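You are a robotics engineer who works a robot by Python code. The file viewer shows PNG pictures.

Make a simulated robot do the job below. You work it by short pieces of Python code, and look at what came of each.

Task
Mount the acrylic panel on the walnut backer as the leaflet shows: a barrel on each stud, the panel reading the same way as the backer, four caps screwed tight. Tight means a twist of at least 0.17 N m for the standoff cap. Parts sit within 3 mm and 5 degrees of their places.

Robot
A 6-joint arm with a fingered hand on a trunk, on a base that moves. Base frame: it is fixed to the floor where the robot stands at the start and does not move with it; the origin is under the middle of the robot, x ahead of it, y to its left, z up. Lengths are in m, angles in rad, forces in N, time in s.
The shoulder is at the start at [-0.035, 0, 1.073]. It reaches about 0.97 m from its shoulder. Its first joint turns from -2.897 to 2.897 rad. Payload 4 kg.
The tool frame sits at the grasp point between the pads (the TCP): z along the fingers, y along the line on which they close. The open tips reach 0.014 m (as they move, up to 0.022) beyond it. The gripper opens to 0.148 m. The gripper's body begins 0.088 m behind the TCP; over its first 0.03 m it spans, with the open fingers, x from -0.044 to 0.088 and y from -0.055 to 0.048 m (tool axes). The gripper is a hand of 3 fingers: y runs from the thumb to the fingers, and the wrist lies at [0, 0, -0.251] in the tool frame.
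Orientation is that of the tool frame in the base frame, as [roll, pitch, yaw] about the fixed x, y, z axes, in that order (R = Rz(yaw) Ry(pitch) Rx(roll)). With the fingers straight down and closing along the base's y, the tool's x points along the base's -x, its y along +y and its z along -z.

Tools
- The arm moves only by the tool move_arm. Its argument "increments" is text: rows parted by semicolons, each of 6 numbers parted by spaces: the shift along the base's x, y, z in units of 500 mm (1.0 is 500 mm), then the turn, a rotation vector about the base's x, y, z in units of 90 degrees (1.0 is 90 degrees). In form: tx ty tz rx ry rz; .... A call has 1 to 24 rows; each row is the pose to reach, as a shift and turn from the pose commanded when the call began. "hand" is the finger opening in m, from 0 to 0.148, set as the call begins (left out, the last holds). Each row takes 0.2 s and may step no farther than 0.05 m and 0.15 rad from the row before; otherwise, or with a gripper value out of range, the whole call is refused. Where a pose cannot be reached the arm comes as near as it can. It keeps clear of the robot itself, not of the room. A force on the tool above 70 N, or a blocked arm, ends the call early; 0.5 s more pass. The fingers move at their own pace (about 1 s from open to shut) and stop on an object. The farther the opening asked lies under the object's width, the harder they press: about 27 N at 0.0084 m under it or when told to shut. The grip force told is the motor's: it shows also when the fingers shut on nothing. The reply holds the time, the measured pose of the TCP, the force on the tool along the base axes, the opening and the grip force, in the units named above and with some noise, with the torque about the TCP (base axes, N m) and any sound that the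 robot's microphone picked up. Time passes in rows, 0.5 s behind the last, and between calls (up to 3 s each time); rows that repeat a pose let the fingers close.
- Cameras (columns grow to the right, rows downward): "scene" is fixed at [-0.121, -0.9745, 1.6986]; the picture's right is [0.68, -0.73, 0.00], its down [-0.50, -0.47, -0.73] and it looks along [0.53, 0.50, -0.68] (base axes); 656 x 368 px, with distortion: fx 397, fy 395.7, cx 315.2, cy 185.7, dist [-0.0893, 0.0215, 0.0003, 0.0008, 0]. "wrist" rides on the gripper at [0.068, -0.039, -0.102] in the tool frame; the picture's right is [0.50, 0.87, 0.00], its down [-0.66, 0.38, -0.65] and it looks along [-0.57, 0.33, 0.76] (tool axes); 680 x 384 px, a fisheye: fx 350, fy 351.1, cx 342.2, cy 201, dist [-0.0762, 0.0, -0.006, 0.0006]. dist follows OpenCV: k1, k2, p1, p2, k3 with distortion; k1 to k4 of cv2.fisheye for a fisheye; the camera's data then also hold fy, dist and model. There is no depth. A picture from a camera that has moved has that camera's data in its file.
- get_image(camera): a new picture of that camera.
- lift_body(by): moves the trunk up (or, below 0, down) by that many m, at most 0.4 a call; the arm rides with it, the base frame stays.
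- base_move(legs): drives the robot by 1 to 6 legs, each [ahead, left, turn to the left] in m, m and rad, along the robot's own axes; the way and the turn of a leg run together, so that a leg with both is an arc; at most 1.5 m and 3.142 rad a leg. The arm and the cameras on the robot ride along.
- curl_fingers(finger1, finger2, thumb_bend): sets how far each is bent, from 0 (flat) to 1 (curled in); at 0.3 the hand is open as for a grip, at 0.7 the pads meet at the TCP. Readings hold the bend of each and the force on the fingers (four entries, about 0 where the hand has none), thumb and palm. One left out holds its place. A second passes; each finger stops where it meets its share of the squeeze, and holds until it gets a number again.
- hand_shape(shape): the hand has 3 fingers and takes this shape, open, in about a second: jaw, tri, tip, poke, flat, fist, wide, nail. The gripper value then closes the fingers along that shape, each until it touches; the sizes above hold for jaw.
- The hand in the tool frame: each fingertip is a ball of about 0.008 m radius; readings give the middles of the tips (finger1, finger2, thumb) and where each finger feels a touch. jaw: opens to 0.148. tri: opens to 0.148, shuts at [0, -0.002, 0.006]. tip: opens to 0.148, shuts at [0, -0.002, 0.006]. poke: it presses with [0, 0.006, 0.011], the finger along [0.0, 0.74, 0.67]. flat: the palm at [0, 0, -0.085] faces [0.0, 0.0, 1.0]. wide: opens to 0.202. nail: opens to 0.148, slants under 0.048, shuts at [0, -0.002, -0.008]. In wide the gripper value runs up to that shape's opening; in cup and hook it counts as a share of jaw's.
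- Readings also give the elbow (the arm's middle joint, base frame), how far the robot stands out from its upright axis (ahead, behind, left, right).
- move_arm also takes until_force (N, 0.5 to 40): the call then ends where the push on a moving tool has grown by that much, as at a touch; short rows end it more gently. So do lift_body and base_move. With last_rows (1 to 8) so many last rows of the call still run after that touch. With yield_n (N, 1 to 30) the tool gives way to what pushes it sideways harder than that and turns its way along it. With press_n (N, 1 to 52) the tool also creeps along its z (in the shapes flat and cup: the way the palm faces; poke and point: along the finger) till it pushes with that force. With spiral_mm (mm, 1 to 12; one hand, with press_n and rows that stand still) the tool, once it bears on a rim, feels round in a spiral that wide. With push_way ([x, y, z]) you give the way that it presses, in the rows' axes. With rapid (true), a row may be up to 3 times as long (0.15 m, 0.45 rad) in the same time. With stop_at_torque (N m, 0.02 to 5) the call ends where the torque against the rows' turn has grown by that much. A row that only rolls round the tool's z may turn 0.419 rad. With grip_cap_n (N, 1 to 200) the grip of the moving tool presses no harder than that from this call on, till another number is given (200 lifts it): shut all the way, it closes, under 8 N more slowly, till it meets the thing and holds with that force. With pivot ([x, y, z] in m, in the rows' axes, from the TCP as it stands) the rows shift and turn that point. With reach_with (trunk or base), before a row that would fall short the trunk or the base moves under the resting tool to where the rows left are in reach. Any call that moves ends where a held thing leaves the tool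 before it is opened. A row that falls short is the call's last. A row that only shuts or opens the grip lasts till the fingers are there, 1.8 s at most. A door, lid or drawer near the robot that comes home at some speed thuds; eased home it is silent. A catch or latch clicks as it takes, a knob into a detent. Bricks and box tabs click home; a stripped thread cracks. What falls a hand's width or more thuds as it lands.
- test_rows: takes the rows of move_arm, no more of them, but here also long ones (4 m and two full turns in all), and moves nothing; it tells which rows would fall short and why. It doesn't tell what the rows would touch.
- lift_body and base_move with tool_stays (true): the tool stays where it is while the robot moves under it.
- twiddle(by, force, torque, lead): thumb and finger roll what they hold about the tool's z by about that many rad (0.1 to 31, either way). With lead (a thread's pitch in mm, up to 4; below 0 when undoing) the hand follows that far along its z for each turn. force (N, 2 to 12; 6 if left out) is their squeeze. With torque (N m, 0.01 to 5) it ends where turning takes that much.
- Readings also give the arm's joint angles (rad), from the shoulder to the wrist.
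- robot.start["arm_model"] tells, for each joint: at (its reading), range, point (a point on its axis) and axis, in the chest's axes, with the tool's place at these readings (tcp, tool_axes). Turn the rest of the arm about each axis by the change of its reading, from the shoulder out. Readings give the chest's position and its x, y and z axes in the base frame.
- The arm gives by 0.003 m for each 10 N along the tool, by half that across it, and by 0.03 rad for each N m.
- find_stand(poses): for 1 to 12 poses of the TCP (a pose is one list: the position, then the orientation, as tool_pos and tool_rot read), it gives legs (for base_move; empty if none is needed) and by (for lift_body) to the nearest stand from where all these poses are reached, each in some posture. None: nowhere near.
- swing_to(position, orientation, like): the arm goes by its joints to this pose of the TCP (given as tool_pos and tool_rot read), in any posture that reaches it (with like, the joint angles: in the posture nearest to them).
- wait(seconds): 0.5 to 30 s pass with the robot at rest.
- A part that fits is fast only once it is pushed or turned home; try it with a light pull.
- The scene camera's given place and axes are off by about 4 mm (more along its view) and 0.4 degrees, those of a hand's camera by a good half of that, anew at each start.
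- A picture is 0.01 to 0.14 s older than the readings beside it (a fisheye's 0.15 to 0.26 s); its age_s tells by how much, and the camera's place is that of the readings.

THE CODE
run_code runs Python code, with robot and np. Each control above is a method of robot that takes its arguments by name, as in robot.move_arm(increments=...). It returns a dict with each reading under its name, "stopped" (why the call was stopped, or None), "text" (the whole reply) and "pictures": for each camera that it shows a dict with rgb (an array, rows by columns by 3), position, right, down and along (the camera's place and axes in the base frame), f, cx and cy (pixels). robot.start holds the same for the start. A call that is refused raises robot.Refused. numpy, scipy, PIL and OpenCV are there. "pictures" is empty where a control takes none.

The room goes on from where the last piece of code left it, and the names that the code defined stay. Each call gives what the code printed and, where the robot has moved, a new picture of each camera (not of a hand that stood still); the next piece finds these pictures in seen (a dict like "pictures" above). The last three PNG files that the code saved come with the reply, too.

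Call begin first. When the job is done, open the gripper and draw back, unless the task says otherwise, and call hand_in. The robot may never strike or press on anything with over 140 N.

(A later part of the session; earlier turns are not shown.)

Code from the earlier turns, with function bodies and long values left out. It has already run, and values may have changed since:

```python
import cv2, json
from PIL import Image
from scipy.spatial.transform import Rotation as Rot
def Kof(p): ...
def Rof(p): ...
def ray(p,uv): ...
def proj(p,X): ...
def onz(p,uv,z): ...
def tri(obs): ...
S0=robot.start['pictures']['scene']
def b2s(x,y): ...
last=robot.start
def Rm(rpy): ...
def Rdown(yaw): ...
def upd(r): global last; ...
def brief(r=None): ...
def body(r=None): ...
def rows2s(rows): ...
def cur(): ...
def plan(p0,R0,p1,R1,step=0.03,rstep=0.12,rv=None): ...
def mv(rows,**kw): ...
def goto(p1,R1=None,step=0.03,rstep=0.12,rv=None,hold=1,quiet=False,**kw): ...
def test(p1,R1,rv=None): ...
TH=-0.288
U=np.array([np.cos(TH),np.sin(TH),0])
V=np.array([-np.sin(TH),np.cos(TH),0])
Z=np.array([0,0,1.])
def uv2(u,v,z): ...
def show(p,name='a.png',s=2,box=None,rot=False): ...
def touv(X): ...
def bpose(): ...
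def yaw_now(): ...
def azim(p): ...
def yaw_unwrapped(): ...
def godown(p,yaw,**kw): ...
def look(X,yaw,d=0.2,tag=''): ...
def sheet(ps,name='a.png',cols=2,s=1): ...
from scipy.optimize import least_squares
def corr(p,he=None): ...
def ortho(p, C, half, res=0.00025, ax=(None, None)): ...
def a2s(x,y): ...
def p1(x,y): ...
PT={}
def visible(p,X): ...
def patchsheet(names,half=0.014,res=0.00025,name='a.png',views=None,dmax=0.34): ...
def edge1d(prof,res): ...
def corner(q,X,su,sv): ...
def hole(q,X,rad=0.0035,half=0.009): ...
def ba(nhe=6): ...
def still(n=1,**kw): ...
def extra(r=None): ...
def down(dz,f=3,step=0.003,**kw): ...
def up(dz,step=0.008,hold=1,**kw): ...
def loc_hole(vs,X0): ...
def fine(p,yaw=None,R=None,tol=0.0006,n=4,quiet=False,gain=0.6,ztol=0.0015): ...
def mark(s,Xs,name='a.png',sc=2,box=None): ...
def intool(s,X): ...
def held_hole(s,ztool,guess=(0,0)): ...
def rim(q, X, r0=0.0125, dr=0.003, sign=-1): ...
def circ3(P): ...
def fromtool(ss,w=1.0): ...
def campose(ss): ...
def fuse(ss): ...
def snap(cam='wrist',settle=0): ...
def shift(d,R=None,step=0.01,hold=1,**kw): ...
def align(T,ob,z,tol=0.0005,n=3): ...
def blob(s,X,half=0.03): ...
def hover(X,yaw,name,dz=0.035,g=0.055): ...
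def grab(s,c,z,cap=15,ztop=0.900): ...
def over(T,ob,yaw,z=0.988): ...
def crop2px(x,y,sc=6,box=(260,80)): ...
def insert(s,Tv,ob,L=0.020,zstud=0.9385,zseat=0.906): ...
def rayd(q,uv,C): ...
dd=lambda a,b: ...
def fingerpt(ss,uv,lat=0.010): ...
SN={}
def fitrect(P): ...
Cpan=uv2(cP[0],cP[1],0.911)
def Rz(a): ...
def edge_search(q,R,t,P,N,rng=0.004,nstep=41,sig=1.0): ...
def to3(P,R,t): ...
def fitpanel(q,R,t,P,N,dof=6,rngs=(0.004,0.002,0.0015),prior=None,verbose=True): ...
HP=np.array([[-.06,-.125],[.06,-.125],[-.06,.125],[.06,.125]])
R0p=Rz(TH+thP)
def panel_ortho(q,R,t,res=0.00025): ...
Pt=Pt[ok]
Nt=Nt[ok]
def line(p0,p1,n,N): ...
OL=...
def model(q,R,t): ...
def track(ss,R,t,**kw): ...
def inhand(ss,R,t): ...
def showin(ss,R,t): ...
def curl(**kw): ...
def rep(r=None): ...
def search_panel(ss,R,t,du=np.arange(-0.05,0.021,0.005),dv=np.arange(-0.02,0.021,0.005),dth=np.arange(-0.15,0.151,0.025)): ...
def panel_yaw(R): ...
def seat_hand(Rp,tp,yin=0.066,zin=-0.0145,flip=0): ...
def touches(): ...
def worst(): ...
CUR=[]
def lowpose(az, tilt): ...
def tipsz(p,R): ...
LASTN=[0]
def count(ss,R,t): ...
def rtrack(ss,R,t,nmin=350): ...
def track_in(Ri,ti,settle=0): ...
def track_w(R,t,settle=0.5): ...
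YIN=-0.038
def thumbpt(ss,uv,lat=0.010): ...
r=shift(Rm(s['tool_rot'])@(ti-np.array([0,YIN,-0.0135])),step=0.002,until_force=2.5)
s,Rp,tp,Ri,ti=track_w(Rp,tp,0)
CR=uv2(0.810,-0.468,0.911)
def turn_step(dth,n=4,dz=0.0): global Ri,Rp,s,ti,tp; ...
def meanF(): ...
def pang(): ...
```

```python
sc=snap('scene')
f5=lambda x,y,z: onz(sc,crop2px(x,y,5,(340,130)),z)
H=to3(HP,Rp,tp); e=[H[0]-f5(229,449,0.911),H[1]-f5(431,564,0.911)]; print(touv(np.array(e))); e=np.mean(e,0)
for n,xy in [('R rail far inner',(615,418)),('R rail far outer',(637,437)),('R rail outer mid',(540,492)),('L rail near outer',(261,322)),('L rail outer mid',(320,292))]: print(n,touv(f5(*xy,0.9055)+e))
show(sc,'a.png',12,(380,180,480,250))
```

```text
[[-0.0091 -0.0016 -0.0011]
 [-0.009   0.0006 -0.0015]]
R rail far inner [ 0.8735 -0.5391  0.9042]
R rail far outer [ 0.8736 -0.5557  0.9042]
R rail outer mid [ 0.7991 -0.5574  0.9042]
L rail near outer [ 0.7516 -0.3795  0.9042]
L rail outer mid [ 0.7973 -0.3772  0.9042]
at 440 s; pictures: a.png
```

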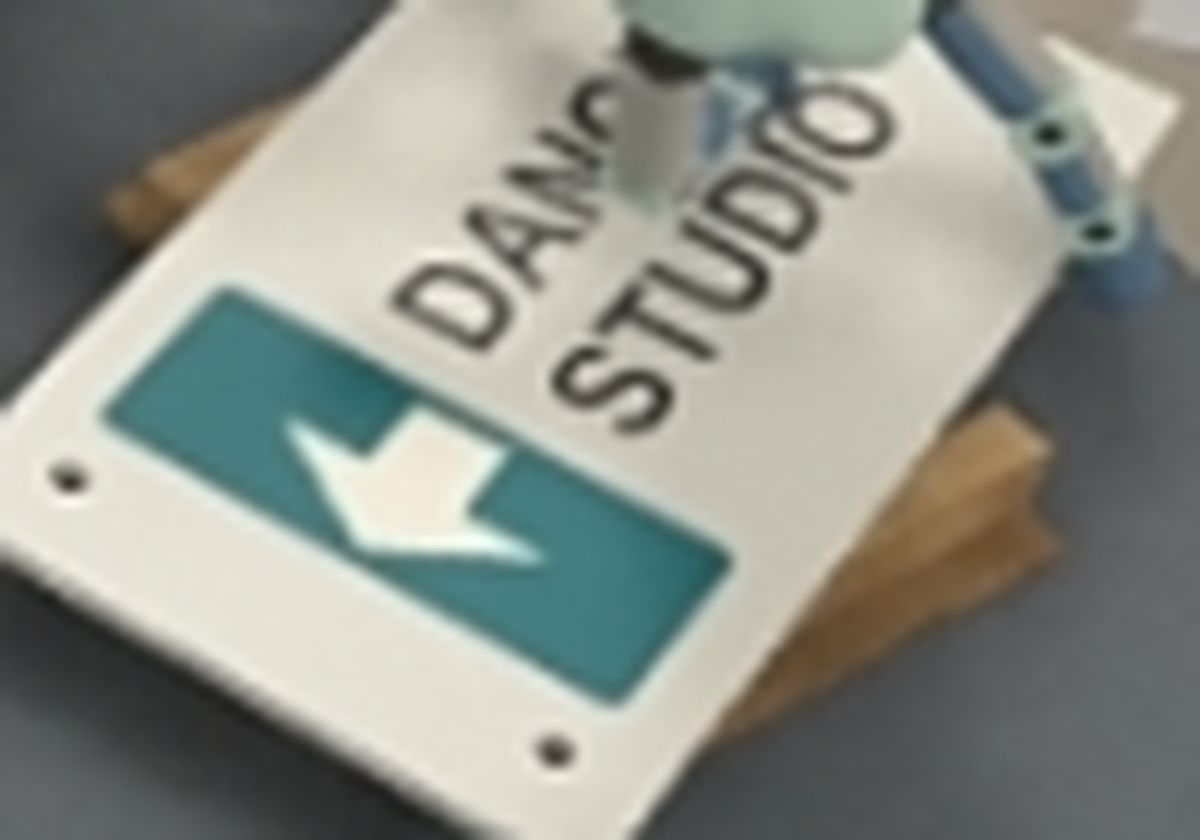

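```python
goal=-np.pi+0.01
ang_=pang()
for k in range(8):
    rem=goal-ang_
    if abs(rem)<0.02: break
    fz=meanF()[2]; dz=float(np.clip((fz-2.5)*0.0005,0,0.0012)) if ti[2]<-0.0085 else 0
    turn_step(max(rem,-0.3),4,dz); a=pang(); ang_=a+2*np.pi*np.round((ang_-a)/(2*np.pi))
    if LASTN[0]<350 or np.linalg.norm((tp-CR)[:2])>0.006 or worst()>-0.007 or abs(tp[2]-0.911)>0.003: print('check'); break
print(ang_,last['joint angles'])
```

```text
fingers gap 0.0837 r [0.1065 0.1017 0.0289] z [-0.0088 -0.0053 -0.0335] ff [5.7, 4.3, 0.1, 0.0, 0.0, 0.0] grip 5.5 ['mean force: [-0.04, 0.89, 2.14]', 'touch: [[0.0845, 0.0496, -0.011], [-0.079, 0.0473, -0.0118], -]']
  T [0.06, -0.15, 0.13] None
  panel n 640 t [ 0.81   -0.4674  0.9114] rpy [-0.0028  0.0011 -1.5183]
  in hand t [  0.9969 -42.158  -10.6871] rot [-0.0007 -0.0017 -0.0193]
fingers gap 0.0837 r [0.1065 0.1017 0.0289] z [-0.0088 -0.0053 -0.0335] ff [5.5, 4.2, 0.0, 0.0, 0.1, 0.0] grip 4.9 ['mean force: [-0.19, 0.75, 3.0]', 'touch: [[0.0846, 0.0492, -0.0103], [-0.0789, 0.0485, -0.0107], -]']
  T [0.06, -0.25, 0.11] None
  panel n 686 t [ 0.8104 -0.4673  0.9109] rpy [ 0.0012 -0.0064 -1.8239]
  in hand t [  1.341  -42.2856 -10.9044] rot [ 0.0017 -0.0047 -0.0171]
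fingers gap 0.0836 r [0.1065 0.1017 0.0289] z [-0.0088 -0.0053 -0.0335] ff [5.4, 4.2, 0.1, 0.1, 0.0, 0.1] grip 5.1 ['mean force: [0.82, 0.62, 2.55]', 'touch: [[0.0841, 0.0488, -0.0107], [-0.0789, 0.0486, -0.0112], -]']
  T [-0.05, -0.16, 0.11] None
  panel n 702 t [ 0.8086 -0.4683  0.9115] rpy [-0.0067  0.0032 -2.1206]
  in hand t [  1.2331 -42.3451 -10.7915] rot [ 0.0043  0.0004 -0.0178]
fingers gap 0.0841 r [0.1065 0.1017 0.0289] z [-0.0088 -0.0053 -0.0335] ff [6.0, 4.3, 0.0, 0.0, 0.1, 0.1] grip 4.7 ['mean force: [0.96, 0.5, 4.75]', 'touch: [[0.0854, 0.0491, -0.0126], [-0.0787, 0.0474, -0.0118], -]']
  T [-0.22, -0.18, 0.19] None
  panel n 703 t [ 0.8103 -0.4683  0.9114] rpy [-0.0041  0.001  -2.4166]
  in hand t [  0.6123 -41.9905 -11.4519] rot [ 0.0055 -0.0022 -0.0248]
fingers gap 0.0838 r [0.1065 0.1017 0.0289] z [-0.0088 -0.0053 -0.0335] ff [5.0, 4.2, 0.0, 0.1, 0.0, 0.0] grip 3.9 ['mean force: [0.0, 0.19, 1.79]', 'touch: [[0.0847, 0.049, -0.0108], [-0.0787, 0.0477, -0.0111], -]']
  T [-0.06, -0.13, 0.07] None
  panel n 666 t [ 0.8086 -0.469   0.9113] rpy [-0.0031  0.0001 -2.7187]
  in hand t [  0.5285 -42.2219 -10.1221] rot [ 0.0008 -0.0015 -0.0235]
fingers gap 0.0838 r [0.1065 0.1017 0.0289] z [-0.0088 -0.0053 -0.0335] ff [5.1, 4.5, 0.0, 0.1, 0.1, 0.0] grip 4.8 ['mean force: [0.14, 0.47, 2.95]', 'touch: [[0.0847, 0.0489, -0.0105], [-0.0786, 0.0481, -0.0107], -]']
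  T [-0.17, -0.04, 0.08] None
  panel n 699 t [ 0.811  -0.467   0.9104] rpy [-0.0026  0.0002 -3.0152]
  in hand t [  0.0771 -42.3153 -10.2363] rot [ 0.0017 -0.0017 -0.0273]
fingers gap 0.0838 r [0.1065 0.1017 0.0289] z [-0.0088 -0.0053 -0.0335] ff [4.9, 4.1, 0.0, 0.1, 0.1, 0.0] grip 4.7 ['mean force: [0.99, -0.54, 2.75]', 'touch: [[0.0853, 0.0495, -0.0101], [-0.0786, 0.0484, -0.0111], -]']
  T [-0.15, -0.03, 0.14] None
  panel n 688 t [ 0.81   -0.468   0.9113] rpy [-0.0017  0.0009 -3.1254]
  in hand t [  0.289  -42.4028 -10.3093] rot [ 0.0073 -0.0025 -0.0274]
-3.125399194996235 [0.103, 0.639, 0.0, 1.325, 0.016, 1.007, 1.475]
at 449 s; pictures: scene, wrist
```

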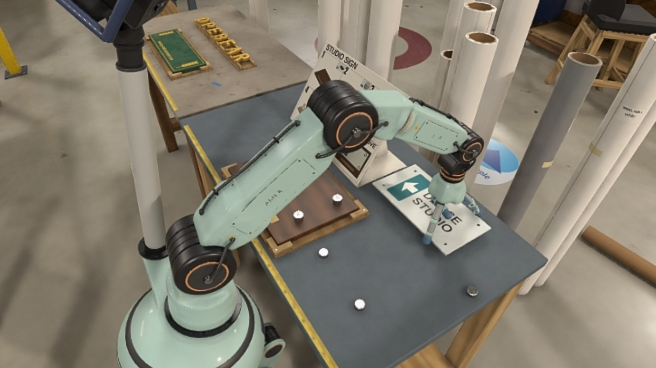

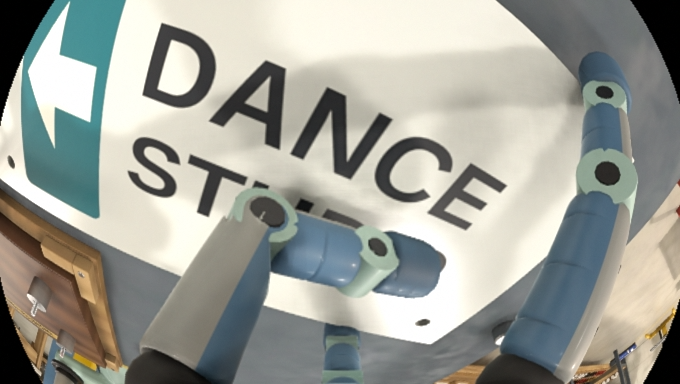

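```python
CR=uv2(0.810,-0.490,0.911); turn_step(0.0,6)
CR=uv2(0.783,-0.490,0.911); turn_step(float(-np.pi+0.01-(pang()-2*np.pi*(pang()>0))),7)
curl(finger1=0,finger2=0); curl(finger1=0,finger2=0)
r=up(0.07,step=0.007); 
upd(robot.hand_shape(shape='jaw')); still(1,hand=0.148)
s,Rp,tp,Ri,ti=track_w(Rp,tp)
```

```text
fingers gap 0.0834 r [0.1057 0.1008 0.0289] z [-0.0078 -0.0052 -0.0335] ff [4.7, 4.3, 0.1, 0.0, 0.1, 0.1] grip 4.5 ['mean force: [0.1, 1.64, 3.4]', 'touch: [[0.0848, 0.0488, -0.0092], [-0.0784, 0.0486, -0.0093], -]']
  T [-0.16, -0.03, 0.03] None
  panel n 685 t [ 0.8093 -0.4899  0.9118] rpy [-0.0025 -0.0008 -3.1323]
  in hand t [  0.2616 -43.5913 -10.1845] rot [ 0.0077 -0.0019 -0.0224]
fingers gap 0.0837 r [0.1073 0.1006 0.0289] z [-0.008  -0.0042 -0.0335] ff [5.1, 3.6, 0.1, 0.1, 0.1, 0.1] grip 4.8 ['mean force: [1.55, -0.56, 2.97]', 'touch: [[0.0848, 0.0493, -0.0094], [-0.0791, 0.0473, -0.0099], -]']
  T [-0.19, -0.02, -0.01] None
  panel n 689 t [ 0.7859 -0.4897  0.9116] rpy [-0.0045 -0.0004  3.134 ]
  in hand t [  2.7062 -42.9297 -10.0731] rot [ 0.0089 -0.0019 -0.0058]
{'finger1': 0, 'finger2': 0} bend [0.04, 0.0, 0.99] r [0.1095 0.1127 0.0288] z [-0.0117 -0.0137 -0.0345] ff [0.0, 0.0, 0.0, 0.1, 0.0, 0.0] grip 0.1 ['mean force: [0.11, 0.03, 0.74]'] None
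{'finger1': 0, 'finger2': 0} bend [0.04, 0.0, 0.99] r [0.1095 0.1127 0.0297] z [-0.0117 -0.0137 -0.0348] ff [0.0, 0.0, 0.0, 0.0, 0.1, 0.0] grip 0.1 ['mean force: [0.02, 0.05, 0.0]'] None
  panel n 841 t [ 0.7855 -0.4902  0.9111] rpy [-0.0018 -0.0021  3.1327]
  in hand t [  2.8841 -43.4395  59.4264] rot [ 0.0033 -0.0027 -0.0051]
at 459 s; pictures: scene, wrist
```

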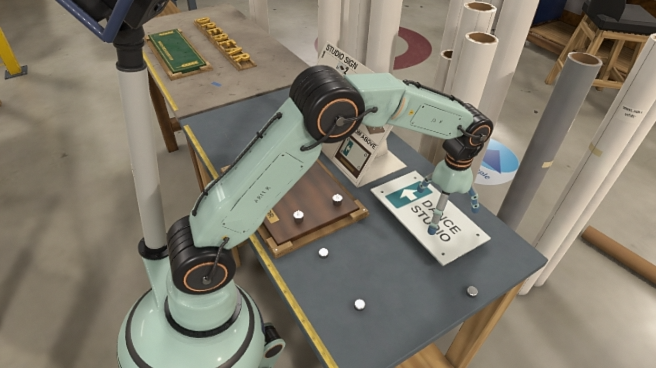

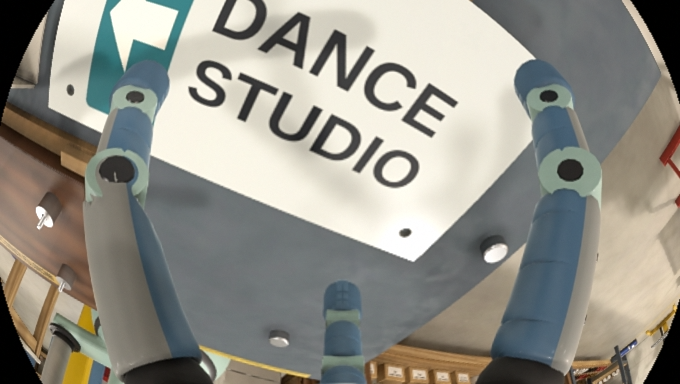

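```python
AM=robot.start['arm_model']
def fk(q,cp,CA):
    R=np.eye(3);t=np.zeros(3);pts=[]
    for i in range(7):
        pts.append(cp+CA@(R@np.array(AM['point'][i])+t))
        if i==2: continue
        a=np.array(AM['axis'][i]);a=a/np.linalg.norm(a);p=np.array(AM['point'][i]);Ri_=Rot.from_rotvec(a*(q[i]-AM['at'][i])).as_matrix()
        t=R@(p-Ri_@p)+t;R=R@Ri_
    return cp+CA@(R@np.array(AM['tcp'])+t),CA@R@np.array(AM['tool_axes']).T,pts
cp0=np.array(last['chest position']);CA0=np.array(last['chest axes']).T
print(fk(last['joint angles'],cp0,CA0)[0],last['tool_pos'])
def ik(p,R,q0,cp,CA):
    def f(x):
        q=np.insert(x,2,0);pp,RR,_=fk(q,cp,CA); return np.r_[pp-p,0.3*Rot.from_matrix(RR@R.T).as_rotvec()]
    s_=least_squares(f,np.delete(q0,2)); return np.insert(s_.x,2,0),np.abs(s_.fun).max()
def Rpinch(beta,az=0.0):
    b=np.radians(beta); return Rz(az)@np.array([V,U*np.sin(b)+Z*np.cos(b),U*np.cos(b)-Z*np.sin(b)]).T
b0=bpose()[0]
for bu,bv in [(0.0,-0.44),(0.03,-0.44),(0.0,-0.38),(-0.03,-0.40)]:
    cp=cp0+uv2(bu-b0[0],bv-b0[1],0); q=np.array([0,0.3,0,1.8,0,-0.5,0.]); print('stand',bu,bv)
    for (u,v,z,b) in [(0.68,-0.49,0.925,32),(0.742,-0.49,0.925,32),(0.742,-0.49,1.0,10),(0.55,-0.49,1.03,10),(0.49,-0.21,1.03,10),(0.49,-0.21,0.96,32),(0.43,-0.21,0.96,32)]:
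        q,e=ik(uv2(u,v,z),Rpinch(b),q,cp,CA0); print('  ',(u,v,z,b),q.round(2),round(e,4))
```

```text
[ 0.5978 -0.7332  0.9692] [0.5982, -0.7339, 0.9707]
stand 0.0 -0.44
   (0.68, -0.49, 0.925, 32) [ 0.09  0.57  0.    1.8  -0.21 -0.42  0.16] 0.0
   (0.742, -0.49, 0.925, 32) [ 0.08  0.69  0.    1.54 -0.28 -0.28  0.24] 0.0
   (0.742, -0.49, 1.0, 10) [ 0.09  0.65  0.    1.68 -0.12 -0.76  0.09] 0.0
   (0.55, -0.49, 1.03, 10) [ 0.14  0.29  0.    2.36 -0.15 -1.08  0.07] 0.0
   (0.49, -0.21, 1.03, 10) [-0.7   0.36  0.    2.29  0.77 -1.2  -0.33] 0.0
   (0.49, -0.21, 0.96, 32) [-0.65  0.34  0.    2.2   0.95 -0.76 -0.52] 0.0
   (0.43, -0.21, 0.96, 32) [-0.75  0.28  0.    2.35  1.   -0.85 -0.46] 0.0
stand 0.03 -0.44
   (0.68, -0.49, 0.925, 32) [ 0.1   0.52  0.    1.91 -0.19 -0.48  0.14] 0.0
   (0.742, -0.49, 0.925, 32) [ 0.09  0.63  0.    1.67 -0.23 -0.35  0.19] 0.0
   (0.742, -0.49, 1.0, 10) [ 0.09  0.6   0.    1.8  -0.12 -0.83  0.08] 0.0
   (0.55, -0.49, 1.03, 10) [ 0.15  0.25  0.    2.45 -0.16 -1.14  0.07] 0.0
   (0.49, -0.21, 1.03, 10) [-0.75  0.33  0.    2.36  0.81 -1.25 -0.32] 0.0
   (0.49, -0.21, 0.96, 32) [-0.7   0.31  0.    2.28  0.97 -0.8  -0.49] 0.0
   (0.43, -0.21, 0.96, 32) [-0.81  0.26  0.    2.42  1.04 -0.9  -0.43] 0.0
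stand 0.0 -0.38
   (0.68, -0.49, 0.925, 32) [ 0.21  0.59  0.    1.76 -0.48 -0.43  0.36] 0.0
   (0.742, -0.49, 0.925, 32) [ 0.19  0.71  0.    1.5  -0.62 -0.3   0.53] 0.0
   (0.742, -0.49, 1.0, 10) [ 0.2   0.67  0.    1.65 -0.29 -0.76  0.21] 0.0
   (0.55, -0.49, 1.03, 10) [ 0.31  0.32  0.    2.32 -0.34 -1.09  0.17] 0.0
   (0.49, -0.21, 1.03, 10) [-0.56  0.3   0.    2.4   0.61 -1.2  -0.25] 0.0
   (0.49, -0.21, 0.96, 32) [-0.51  0.28  0.    2.31  0.75 -0.73 -0.4 ] 0.0
   (0.43, -0.21, 0.96, 32) [-0.61  0.21  0.    2.47  0.8  -0.83 -0.35] 0.0
stand -0.03 -0.4
   (0.68, -0.49, 0.925, 32) [ 0.16  0.64  0.    1.66 -0.43 -0.36  0.35] 0.0
   (0.742, -0.49, 0.925, 32) [ 0.15  0.77  0.    1.38 -0.64 -0.22  0.57] 0.0
   (0.742, -0.49, 1.0, 10) [ 0.15  0.72  0.    1.54 -0.24 -0.69  0.18] 0.0
   (0.55, -0.49, 1.03, 10) [ 0.23  0.34  0.    2.24 -0.27 -1.03  0.14] 0.0
   (0.49, -0.21, 1.03, 10) [-0.56  0.35  0.    2.29  0.63 -1.14 -0.29] 0.0
   (0.49, -0.21, 0.96, 32) [-0.52  0.34  0.    2.19  0.81 -0.69 -0.47] 0.0
   (0.43, -0.21, 0.96, 32) [-0.61  0.27  0.    2.36  0.84 -0.79 -0.41] 0.0
at 459 s; pictures: none, as the robot has not moved
```

```python
up(0.06,step=0.02)
godown(uv2(0.70,-0.47,1.06),np.pi/2+TH,quiet=True)
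still(1,hand=0.044)
for leg in ([-0.11,0,0],[-0.11,-0.012,0]):
    t0=last['t']; r=upd(robot.base_move(legs=[leg])); print(leg,round(r['t']-t0,2),r['stopped'],bpose())
    if r['stopped']: break
vs=touv(last['chest position'])[1]
print(test(uv2(0.62,vs,1.03),Rpinch(32)))
goto(uv2(0.62,vs,1.03),Rpinch(32),step=0.02,rstep=0.07); print(last['joint angles']); rep()
```

```text
[-0.11, 0, 0] 1.6 None (array([ 0.1253, -0.4511]), -0.291)
[-0.11, -0.012, 0] 1.5 None (array([ 0.0184, -0.4632]), -0.284)
every row is in reach
fingertips at the last pose, as now bent (base frame): [[0.484, -0.6, 1.04], [0.469, -0.649, 1.04], [0.454, -0.618, 1.001]]
t 472.2 pos [0.4631, -0.6195, 1.0284] rot [2.127, 0.003, 1.285] F [0.1, 0.9, -0.7] T [0.02, -0.04, 0.01] gap 0.0446 grip 0.1 stop None
[0.003, 0.216, 0.0, 2.07, 0.003, -0.328, -0.005]
jaw gap 0.0446 r [0.03   0.0305 0.0299] z [0.006  0.0059 0.0066] ff [0.1, 0.0, 0.0, 0.0, 0.0, 0.0] grip 0.1 []
at 472 s; pictures: scene, wrist
```

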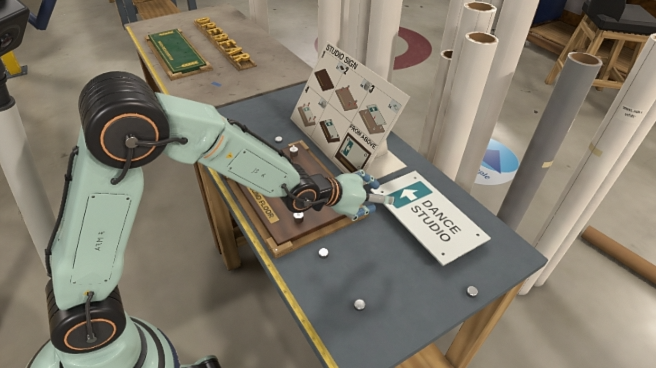

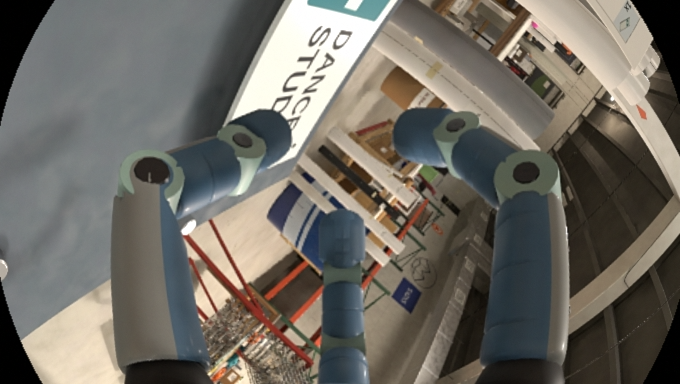

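```python
AZP=-0.009
Rk=Rpinch(32,AZP)
goto(uv2(0.665,-0.490,0.95),Rk,step=0.015,rstep=0.05,until_force=6)
s=snap(settle=0.5); print(touv(s['tool_pos']),s['tool_rot'],Rot.from_matrix(Rk).as_euler('xyz'))
r=down(0.038,f=2.5,step=0.002); brief(); rep()
r=still(3); rep(); s=snap(); print(touv(s['tool_pos']))
```

```text
t 476.7 pos [0.4989, -0.6604, 0.9512] rot [2.135, -0.001, 1.272] F [0.1, 0.2, 0.6] T [0.0, 0.0, -0.01] gap 0.0446 grip 0.0 stop None
[ 0.666  -0.492   0.9513] [ 2.1342 -0.001   1.2714] [2.1293 0.     1.2738]
t 481.7 pos [0.4988, -0.6596, 0.9156] rot [2.135, -0.001, 1.272] F [-0.5, 0.9, 0.6] T [0.03, 0.03, -0.01] gap 0.0429 grip 0.0 stop stopped in row 19: the force on the tool changed by as much as was asked; the commanded pose now lies on the row's line, as far along as the tool got
jaw gap 0.0429 r [0.03   0.0305 0.0291] z [0.006  0.0059 0.0063] ff [0.0, 0.1, 0.0, 0.0, 1.0, 0.0] grip 0.0 ['touch: [-, -, [0.0, -0.036, 0.0094]]', "stopped in row 19: the force on the tool changed by as much as was asked; the commanded pose now lies on the row's line, as far along as the tool got"]
jaw gap 0.0438 r [0.03   0.0305 0.0297] z [0.006  0.0059 0.0062] ff [0.0, 0.1, 0.0, 0.0, 1.0, 0.0] grip 0.1 ['mean force: [0.23, 0.04, 1.44]', 'touch: [-, -, [0.0001, -0.0359, 0.0104]]']
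[ 0.6662 -0.4912  0.916 ]
at 482 s; pictures: scene, wrist
```

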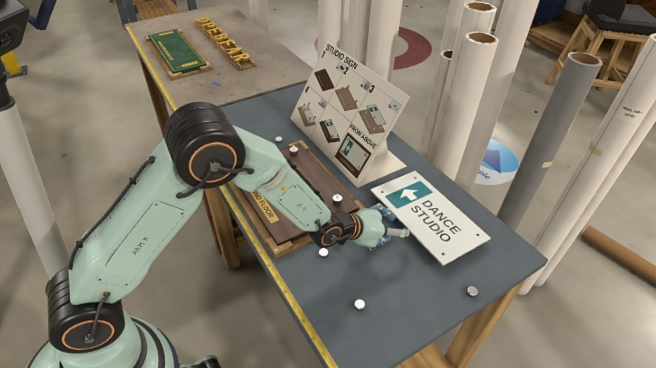

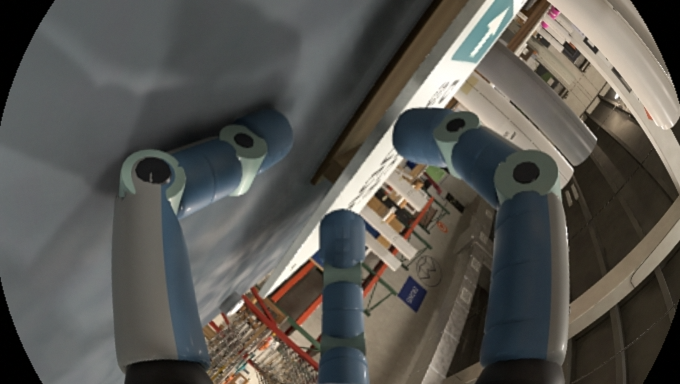

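```python
up(0.0045,step=0.002)
r=shift(uv2(0.7445-0.6662,0.001,0),step=0.004,until_force=2.5); brief(); rep()
s=snap(settle=0.5); print(touv(s['tool_pos'])); show(s,'a.png'); show(snap('scene'),'b.png',6,(340,160,510,280))
```

```text
t 487.9 pos [0.5756, -0.682, 0.9185] rot [2.135, -0.001, 1.272] F [0.1, -0.1, 0.3] T [0.04, 0.03, -0.01] gap 0.0436 grip 0.0 stop None
jaw gap 0.0436 r [0.03   0.0305 0.0297] z [0.006  0.0059 0.0062] ff [0.0, 0.1, 0.0, 0.1, 0.0, 0.1] grip 0.0 []
[ 0.7445 -0.4905  0.919 ]
at 488 s; pictures: scene, wrist, a.png, b.png
```

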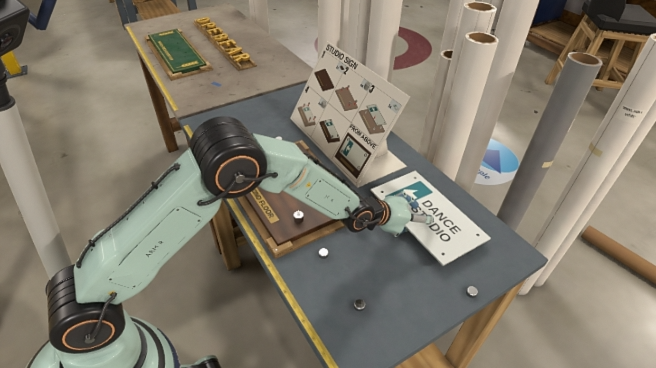

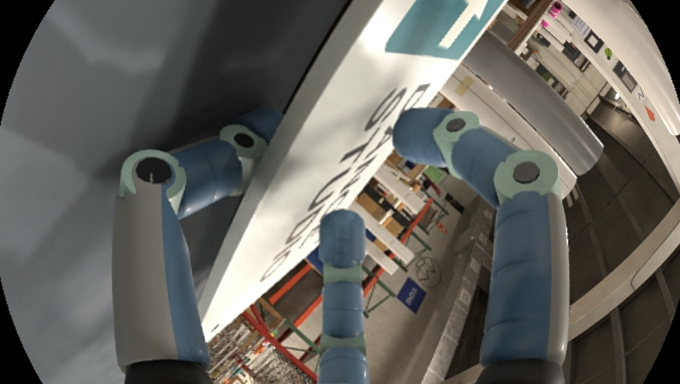

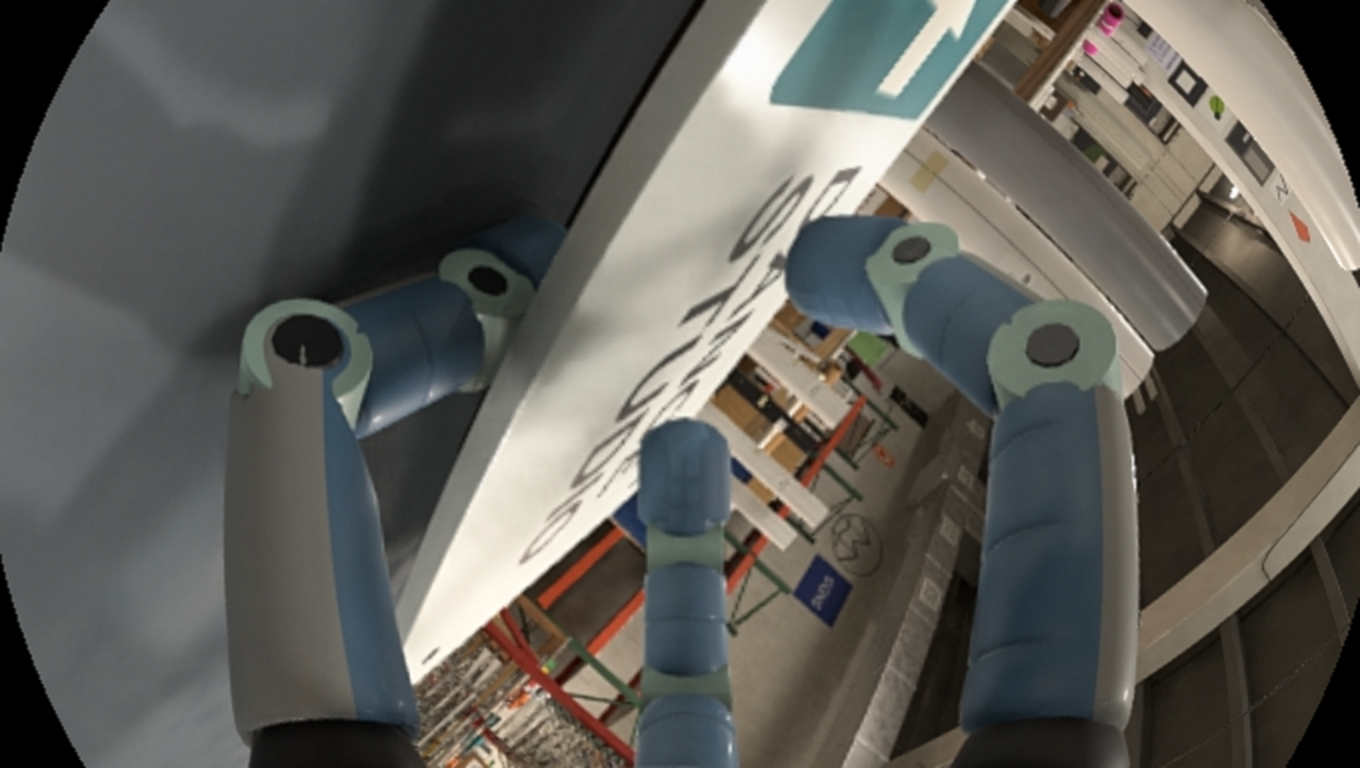

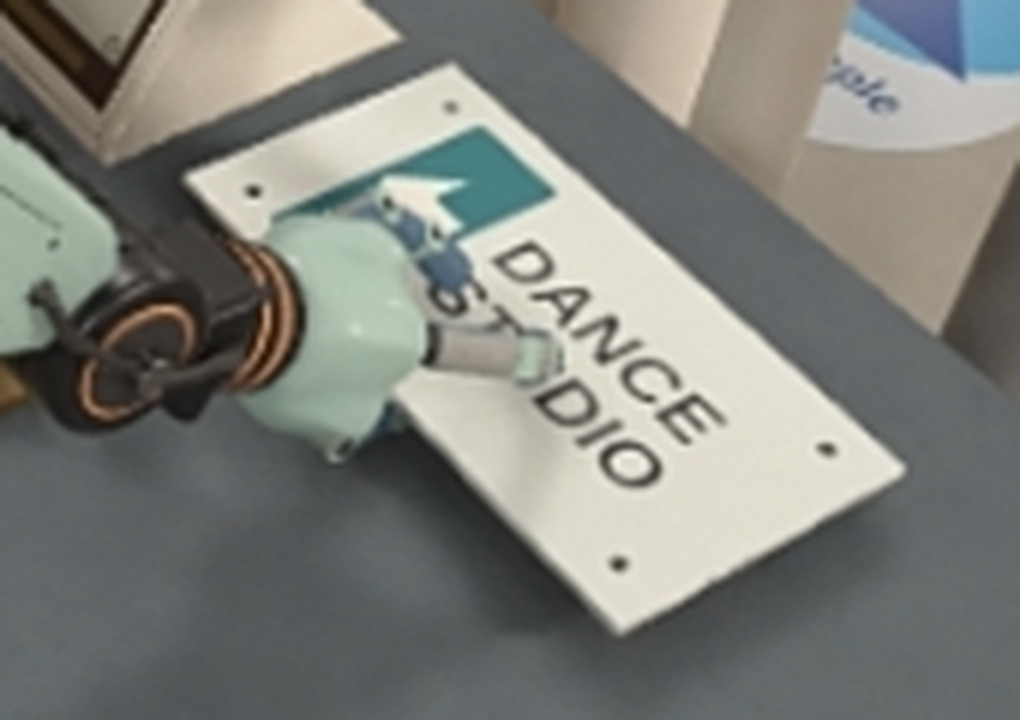

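```python
r=still(2,hand=0.028,grip_cap_n=10); rep()
r=still(3,hand=0.019); rep()
r=still(4,hand=0.010); rep()
s=snap(); show(s,'a.png')
```

```text
jaw gap 0.0269 r [0.0203 0.0199 0.0218] z [0.0041 0.0048 0.0057] ff [0.0, 0.1, 0.0, 0.1, 0.6, 0.1] grip 0.0 ['mean force: [-0.04, 0.12, -0.97]', 'touch: [-, -, [0.0004, -0.0272, -0.0177]]']
jaw gap 0.0221 r [0.009  0.0099 0.0176] z [0.0015 0.0008 0.0048] ff [4.1, 5.0, 0.0, 0.0, 7.6, 0.1] grip 9.9 ['mean force: [-0.28, 0.61, -0.36]', 'touch: [[0.0056, 0.0019, 0.0071], [-0.005, 0.0016, 0.0081], [-0.0002, -0.0114, 0.0016]]']
jaw gap 0.022 r [0.009  0.0099 0.0176] z [0.0015 0.0008 0.0048] ff [4.2, 4.8, 0.0, 0.1, 7.8, 0.0] grip 10.4 ['mean force: [-0.84, 0.28, 0.16]', 'touch: [[0.0051, 0.002, 0.007], [-0.005, 0.0019, 0.008], [0.0, -0.0118, 0.0007]]']
at 492 s; pictures: scene, wrist, a.png
```

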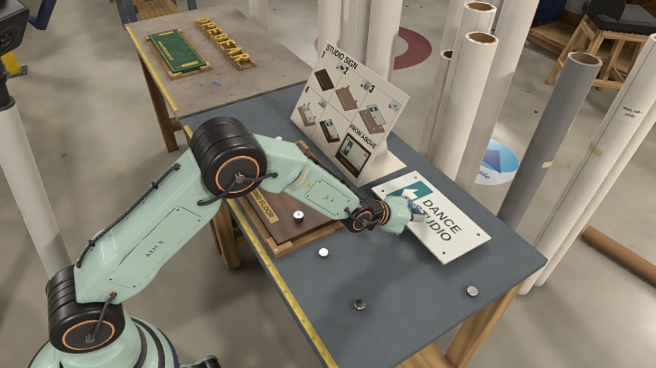

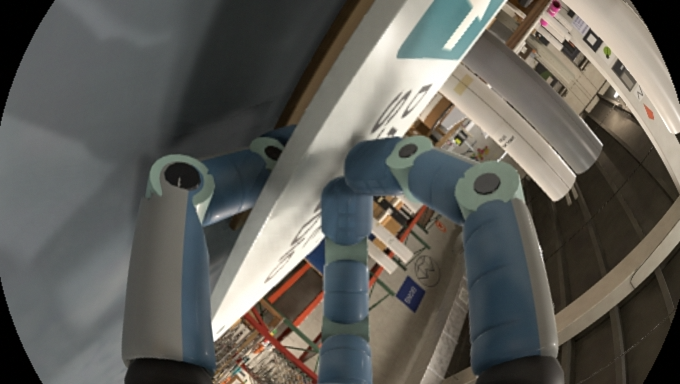

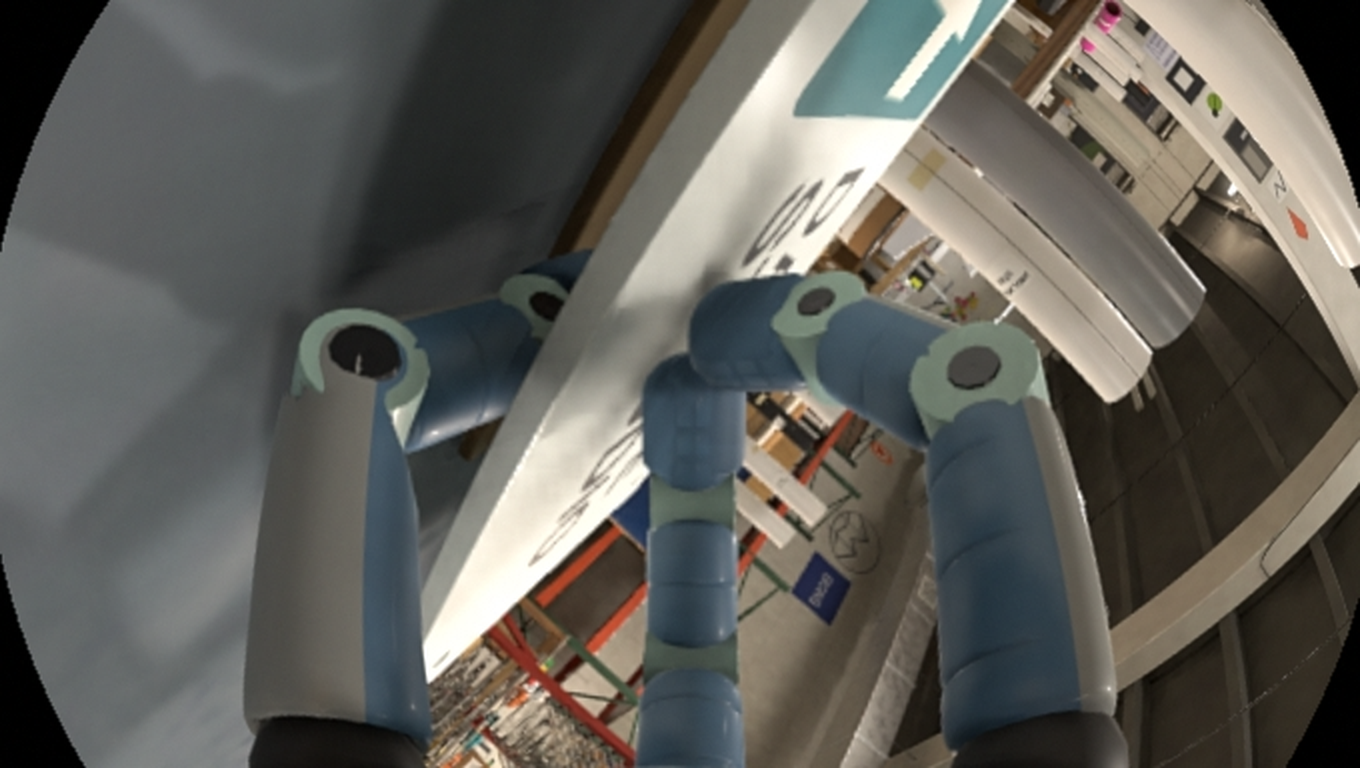

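```python
# scene camera calibration from the start picture
kp=[(SN['studFL'],b2s(314,275)),(SN['studBL'],b2s(455,224)),(SN['studFR'],b2s(475,484)),(SN['studBR'],b2s(631,419)),
    (PT['labC'],b2s(246,356)),(PT['labD'],b2s(274,345)),(PT['labA'],b2s(368,535)),(PT['labB'],b2s(398,520)),
    (PT['screwFR'],b2s(385,638)),(uv2(0.403,0.0427,0.9),b2s(173,252)),(uv2(0.5595,0.1504,0.9),b2s(299,130)),(uv2(0.510,-0.680,0.9),b2s(836,913)),(uv2(0.8562,-0.6588,0.9),b2s(1248,630))]
Hs=to3(HP,R0p,Cpan); kp+=[(Hs[0],b2s(1061,613)),(Hs[1],b2s(1195,539)),(Hs[2],b2s(818,379)),(Hs[3],b2s(944,322))]
f=lambda x:np.r_[np.concatenate([proj(corr(S0,x),X)-uv for X,uv in kp]),x[:3]/0.006*0.3,x[3:]/0.01*0.3]
sol=least_squares(f,np.zeros(6),x_scale=0.001,loss='soft_l1',f_scale=0.4); SE=sol.x; print(SE,np.sqrt(np.mean(sol.fun**2)))
def Rp2(a): return Rz(TH+np.pi+a)
mt=(Pt[:,1]<-0.05); Ps=np.concatenate([Pt[mt][::2]]+[o[0] for o in OL]); Ns=np.concatenate([Nt[mt][::2]]+[o[1] for o in OL])
def strack(R,t,name='a.png',dof=6,rngs=(0.012,0.008,0.006,0.005)):
    sc=snap('scene'); q=corr(sc,SE); q['rgb']=np.pad(sc['rgb'],((0,16),(0,24),(0,0)))
    R,t=fitpanel(q,R,t,Ps,Ns,dof=dof,rngs=rngs,verbose=False)
    Rr=Rz(-TH)@R@Rz(np.pi); print('  scene: t',touv(t),'roll,sag,yaw deg',np.degrees(Rot.from_matrix(Rr).as_euler('xyz')).round(1))
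    c=proj(q,t).astype(int); k=6; im=cv2.resize(sc['rgb'],None,fx=k,fy=k,interpolation=cv2.INTER_CUBIC)
    for X in to3(np.concatenate([Ps[::3],HP]),R,t):
        u=(proj(q,X)+.5)*k-.5; cv2.circle(im,(int(u[0]),int(u[1])),2,(255,0,0),-1)
    Image.fromarray(im[max(0,c[1]-70)*k:(c[1]+70)*k,max(0,c[0]-100)*k:(c[0]+100)*k]).save(name); return R,t
def sagged(t_pinch,sag,az=AZP,dep=0.046):
    R=Rot.from_rotvec(sag*V).as_matrix()@Rp2(az); return R,t_pinch+Rot.from_rotvec(sag*V).as_matrix()@(dep*U)
Rs,ts=strack(*sagged(uv2(0.7395,-0.490,0.916),0.04))
def rot_to(beta0,beta1,d,n,**kw):
    a=np.radians(beta1-beta0)*V
    rows=[np.r_[np.array(d)*(i+1)/n,a*(i+1)/n] for i in range(n)]
    return mv(rows+[rows[-1]]*2,**kw)
r=rot_to(32,14,uv2(0.002,0,0.028),10); rep(); brief()
Rs,ts=strack(*sagged(uv2(0.7415,-0.490,0.946),0.28),name='b.png')
```

```text
[-0.0014  0.0016  0.0088 -0.005  -0.0039 -0.0047] 0.24069669017408168
  scene: t [ 0.781  -0.4939  0.9194] roll,sag,yaw deg [ 0.1  0.8 -0.5]
jaw gap 0.0139 r [0.0084 0.0075 0.013 ] z [0.0024 0.0025 0.0043] ff [0.0, 0.1, 0.1, 0.0, 8.1, 0.1] grip 10.1 ['mean force: [0.2, -0.08, -2.25]', 'touch: [-, -, [-0.0002, -0.0079, 0.0051]]']
t 494.4 pos [0.5771, -0.6806, 0.9485] rot [1.816, -0.006, 1.271] F [-0.5, 0.0, -2.2] T [-0.02, 0.04, -0.01] gap 0.0139 grip 10.1 stop None
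  scene: t [ 0.7783 -0.4985  0.947 ] roll,sag,yaw deg [-0.5 14.2 -1.1]
at 494 s; pictures: scene, wrist, a.png, b.png
```

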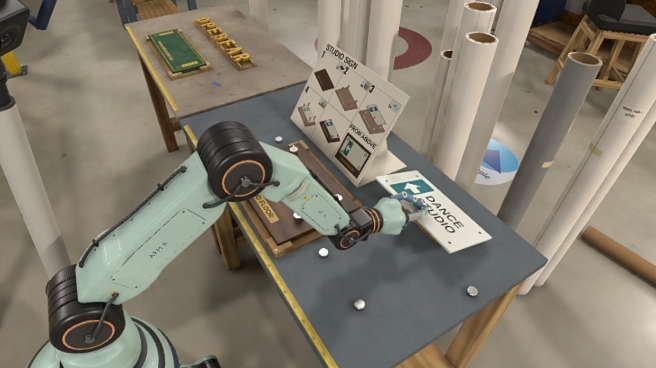

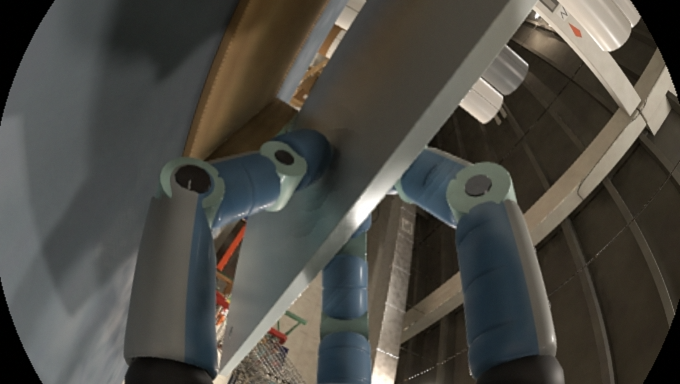

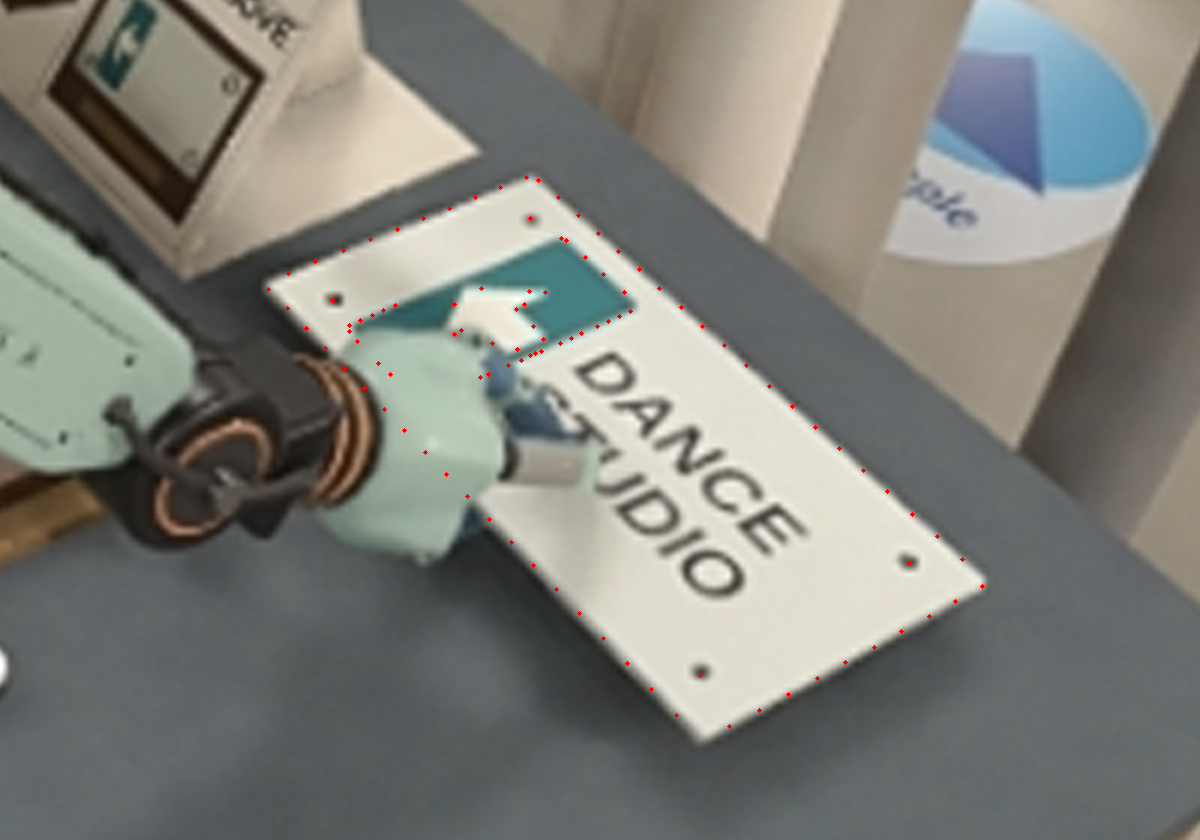

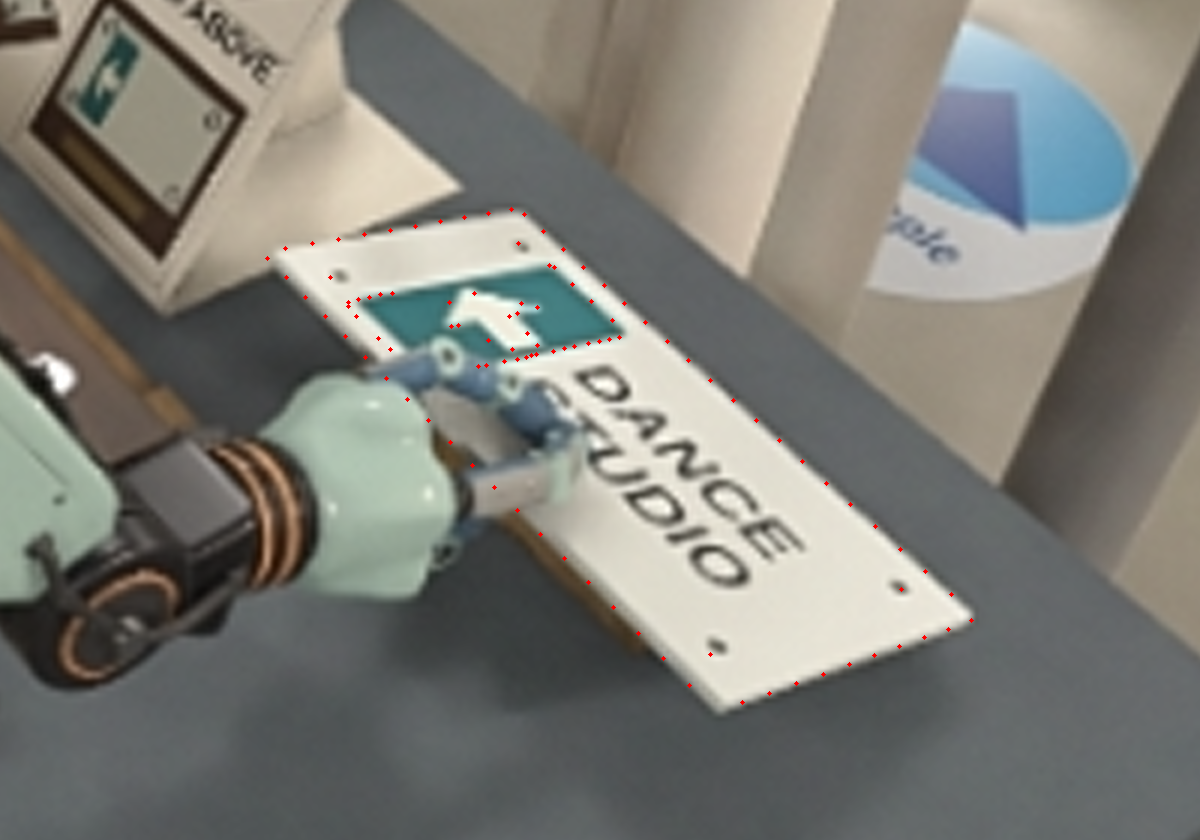

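```python
r=still(4,hand=0.0,grip_cap_n=200); rep(); print(r['fingertips'])
w0=snap()
r=rot_to(14,8,uv2(0,0,0.016),6); rep(); brief()
r=up(0.012,step=0.003,hold=3); rep(); brief()
w1=snap()
Rs,ts=strack(*sagged(uv2(0.7415,-0.490,0.975),0.30),name='b.png')
upd(robot.wait(seconds=4)); rep(); w2=snap()
Rs,ts=strack(Rs,ts,name='b.png')
sheet([w0,w1,w2,cv2.absdiff(w1['rgb'],w2['rgb'])*2])
```

```text
jaw gap 0.0138 r [0.0064 0.006  0.0123] z [0.0019 0.0022 0.0049] ff [0.1, 0.0, 0.1, 0.0, 23.7, 0.1] grip 26.7 ['mean force: [0.05, 0.25, -2.74]', 'touch: [-, -, [-0.0003, -0.0071, 0.0042]]']
[[0.0054, 0.0035, 0.0019], [-0.0045, 0.004, 0.0022], [-0.0001, -0.0123, 0.0049]]
jaw gap 0.0139 r [0.0072 0.0076 0.0114] z [0.0026 0.0022 0.0035] ff [0.1, 0.1, 0.1, 0.0, 27.5, 0.1] grip 26.7 ['mean force: [0.2, -0.24, -3.13]', 'touch: [-, -, [-0.0007, -0.0068, 0.0045]]']
t 497.2 pos [0.5777, -0.681, 0.9648] rot [1.713, -0.01, 1.271] F [-0.6, -1.1, -3.3] T [0.07, 0.18, -0.01] gap 0.0139 grip 26.7 stop None
jaw gap 0.0139 r [0.0072 0.0076 0.0114] z [0.0026 0.0022 0.0035] ff [0.1, 0.1, 0.0, 0.0, 27.4, 0.1] grip 27.2 ['mean force: [0.26, -0.04, -3.42]', 'touch: [-, -, [-0.0007, -0.0069, 0.0037]]']
t 498.6 pos [0.5771, -0.6822, 0.9769] rot [1.713, -0.01, 1.271] F [-0.8, -0.5, -2.7] T [0.03, 0.15, 0.04] gap 0.0139 grip 27.2 stop None
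  scene: t [ 0.7867 -0.4956  0.967 ] roll,sag,yaw deg [ 0.7 18.2  0. ]
jaw gap 0.0139 r [0.0072 0.0076 0.0114] z [0.0026 0.0022 0.0035] ff [0.0, 0.0, 0.1, 0.0, 27.4, 0.1] grip 26.7 ['mean force: [0.07, 0.1, -3.56]', 'touch: [-, -, [0.0004, -0.0067, 0.0042]]']
  scene: t [ 0.786  -0.4962  0.9678] roll,sag,yaw deg [ 0.6 18.3 -0.1]
at 503 s; pictures: scene, wrist, b.png, a.png
```

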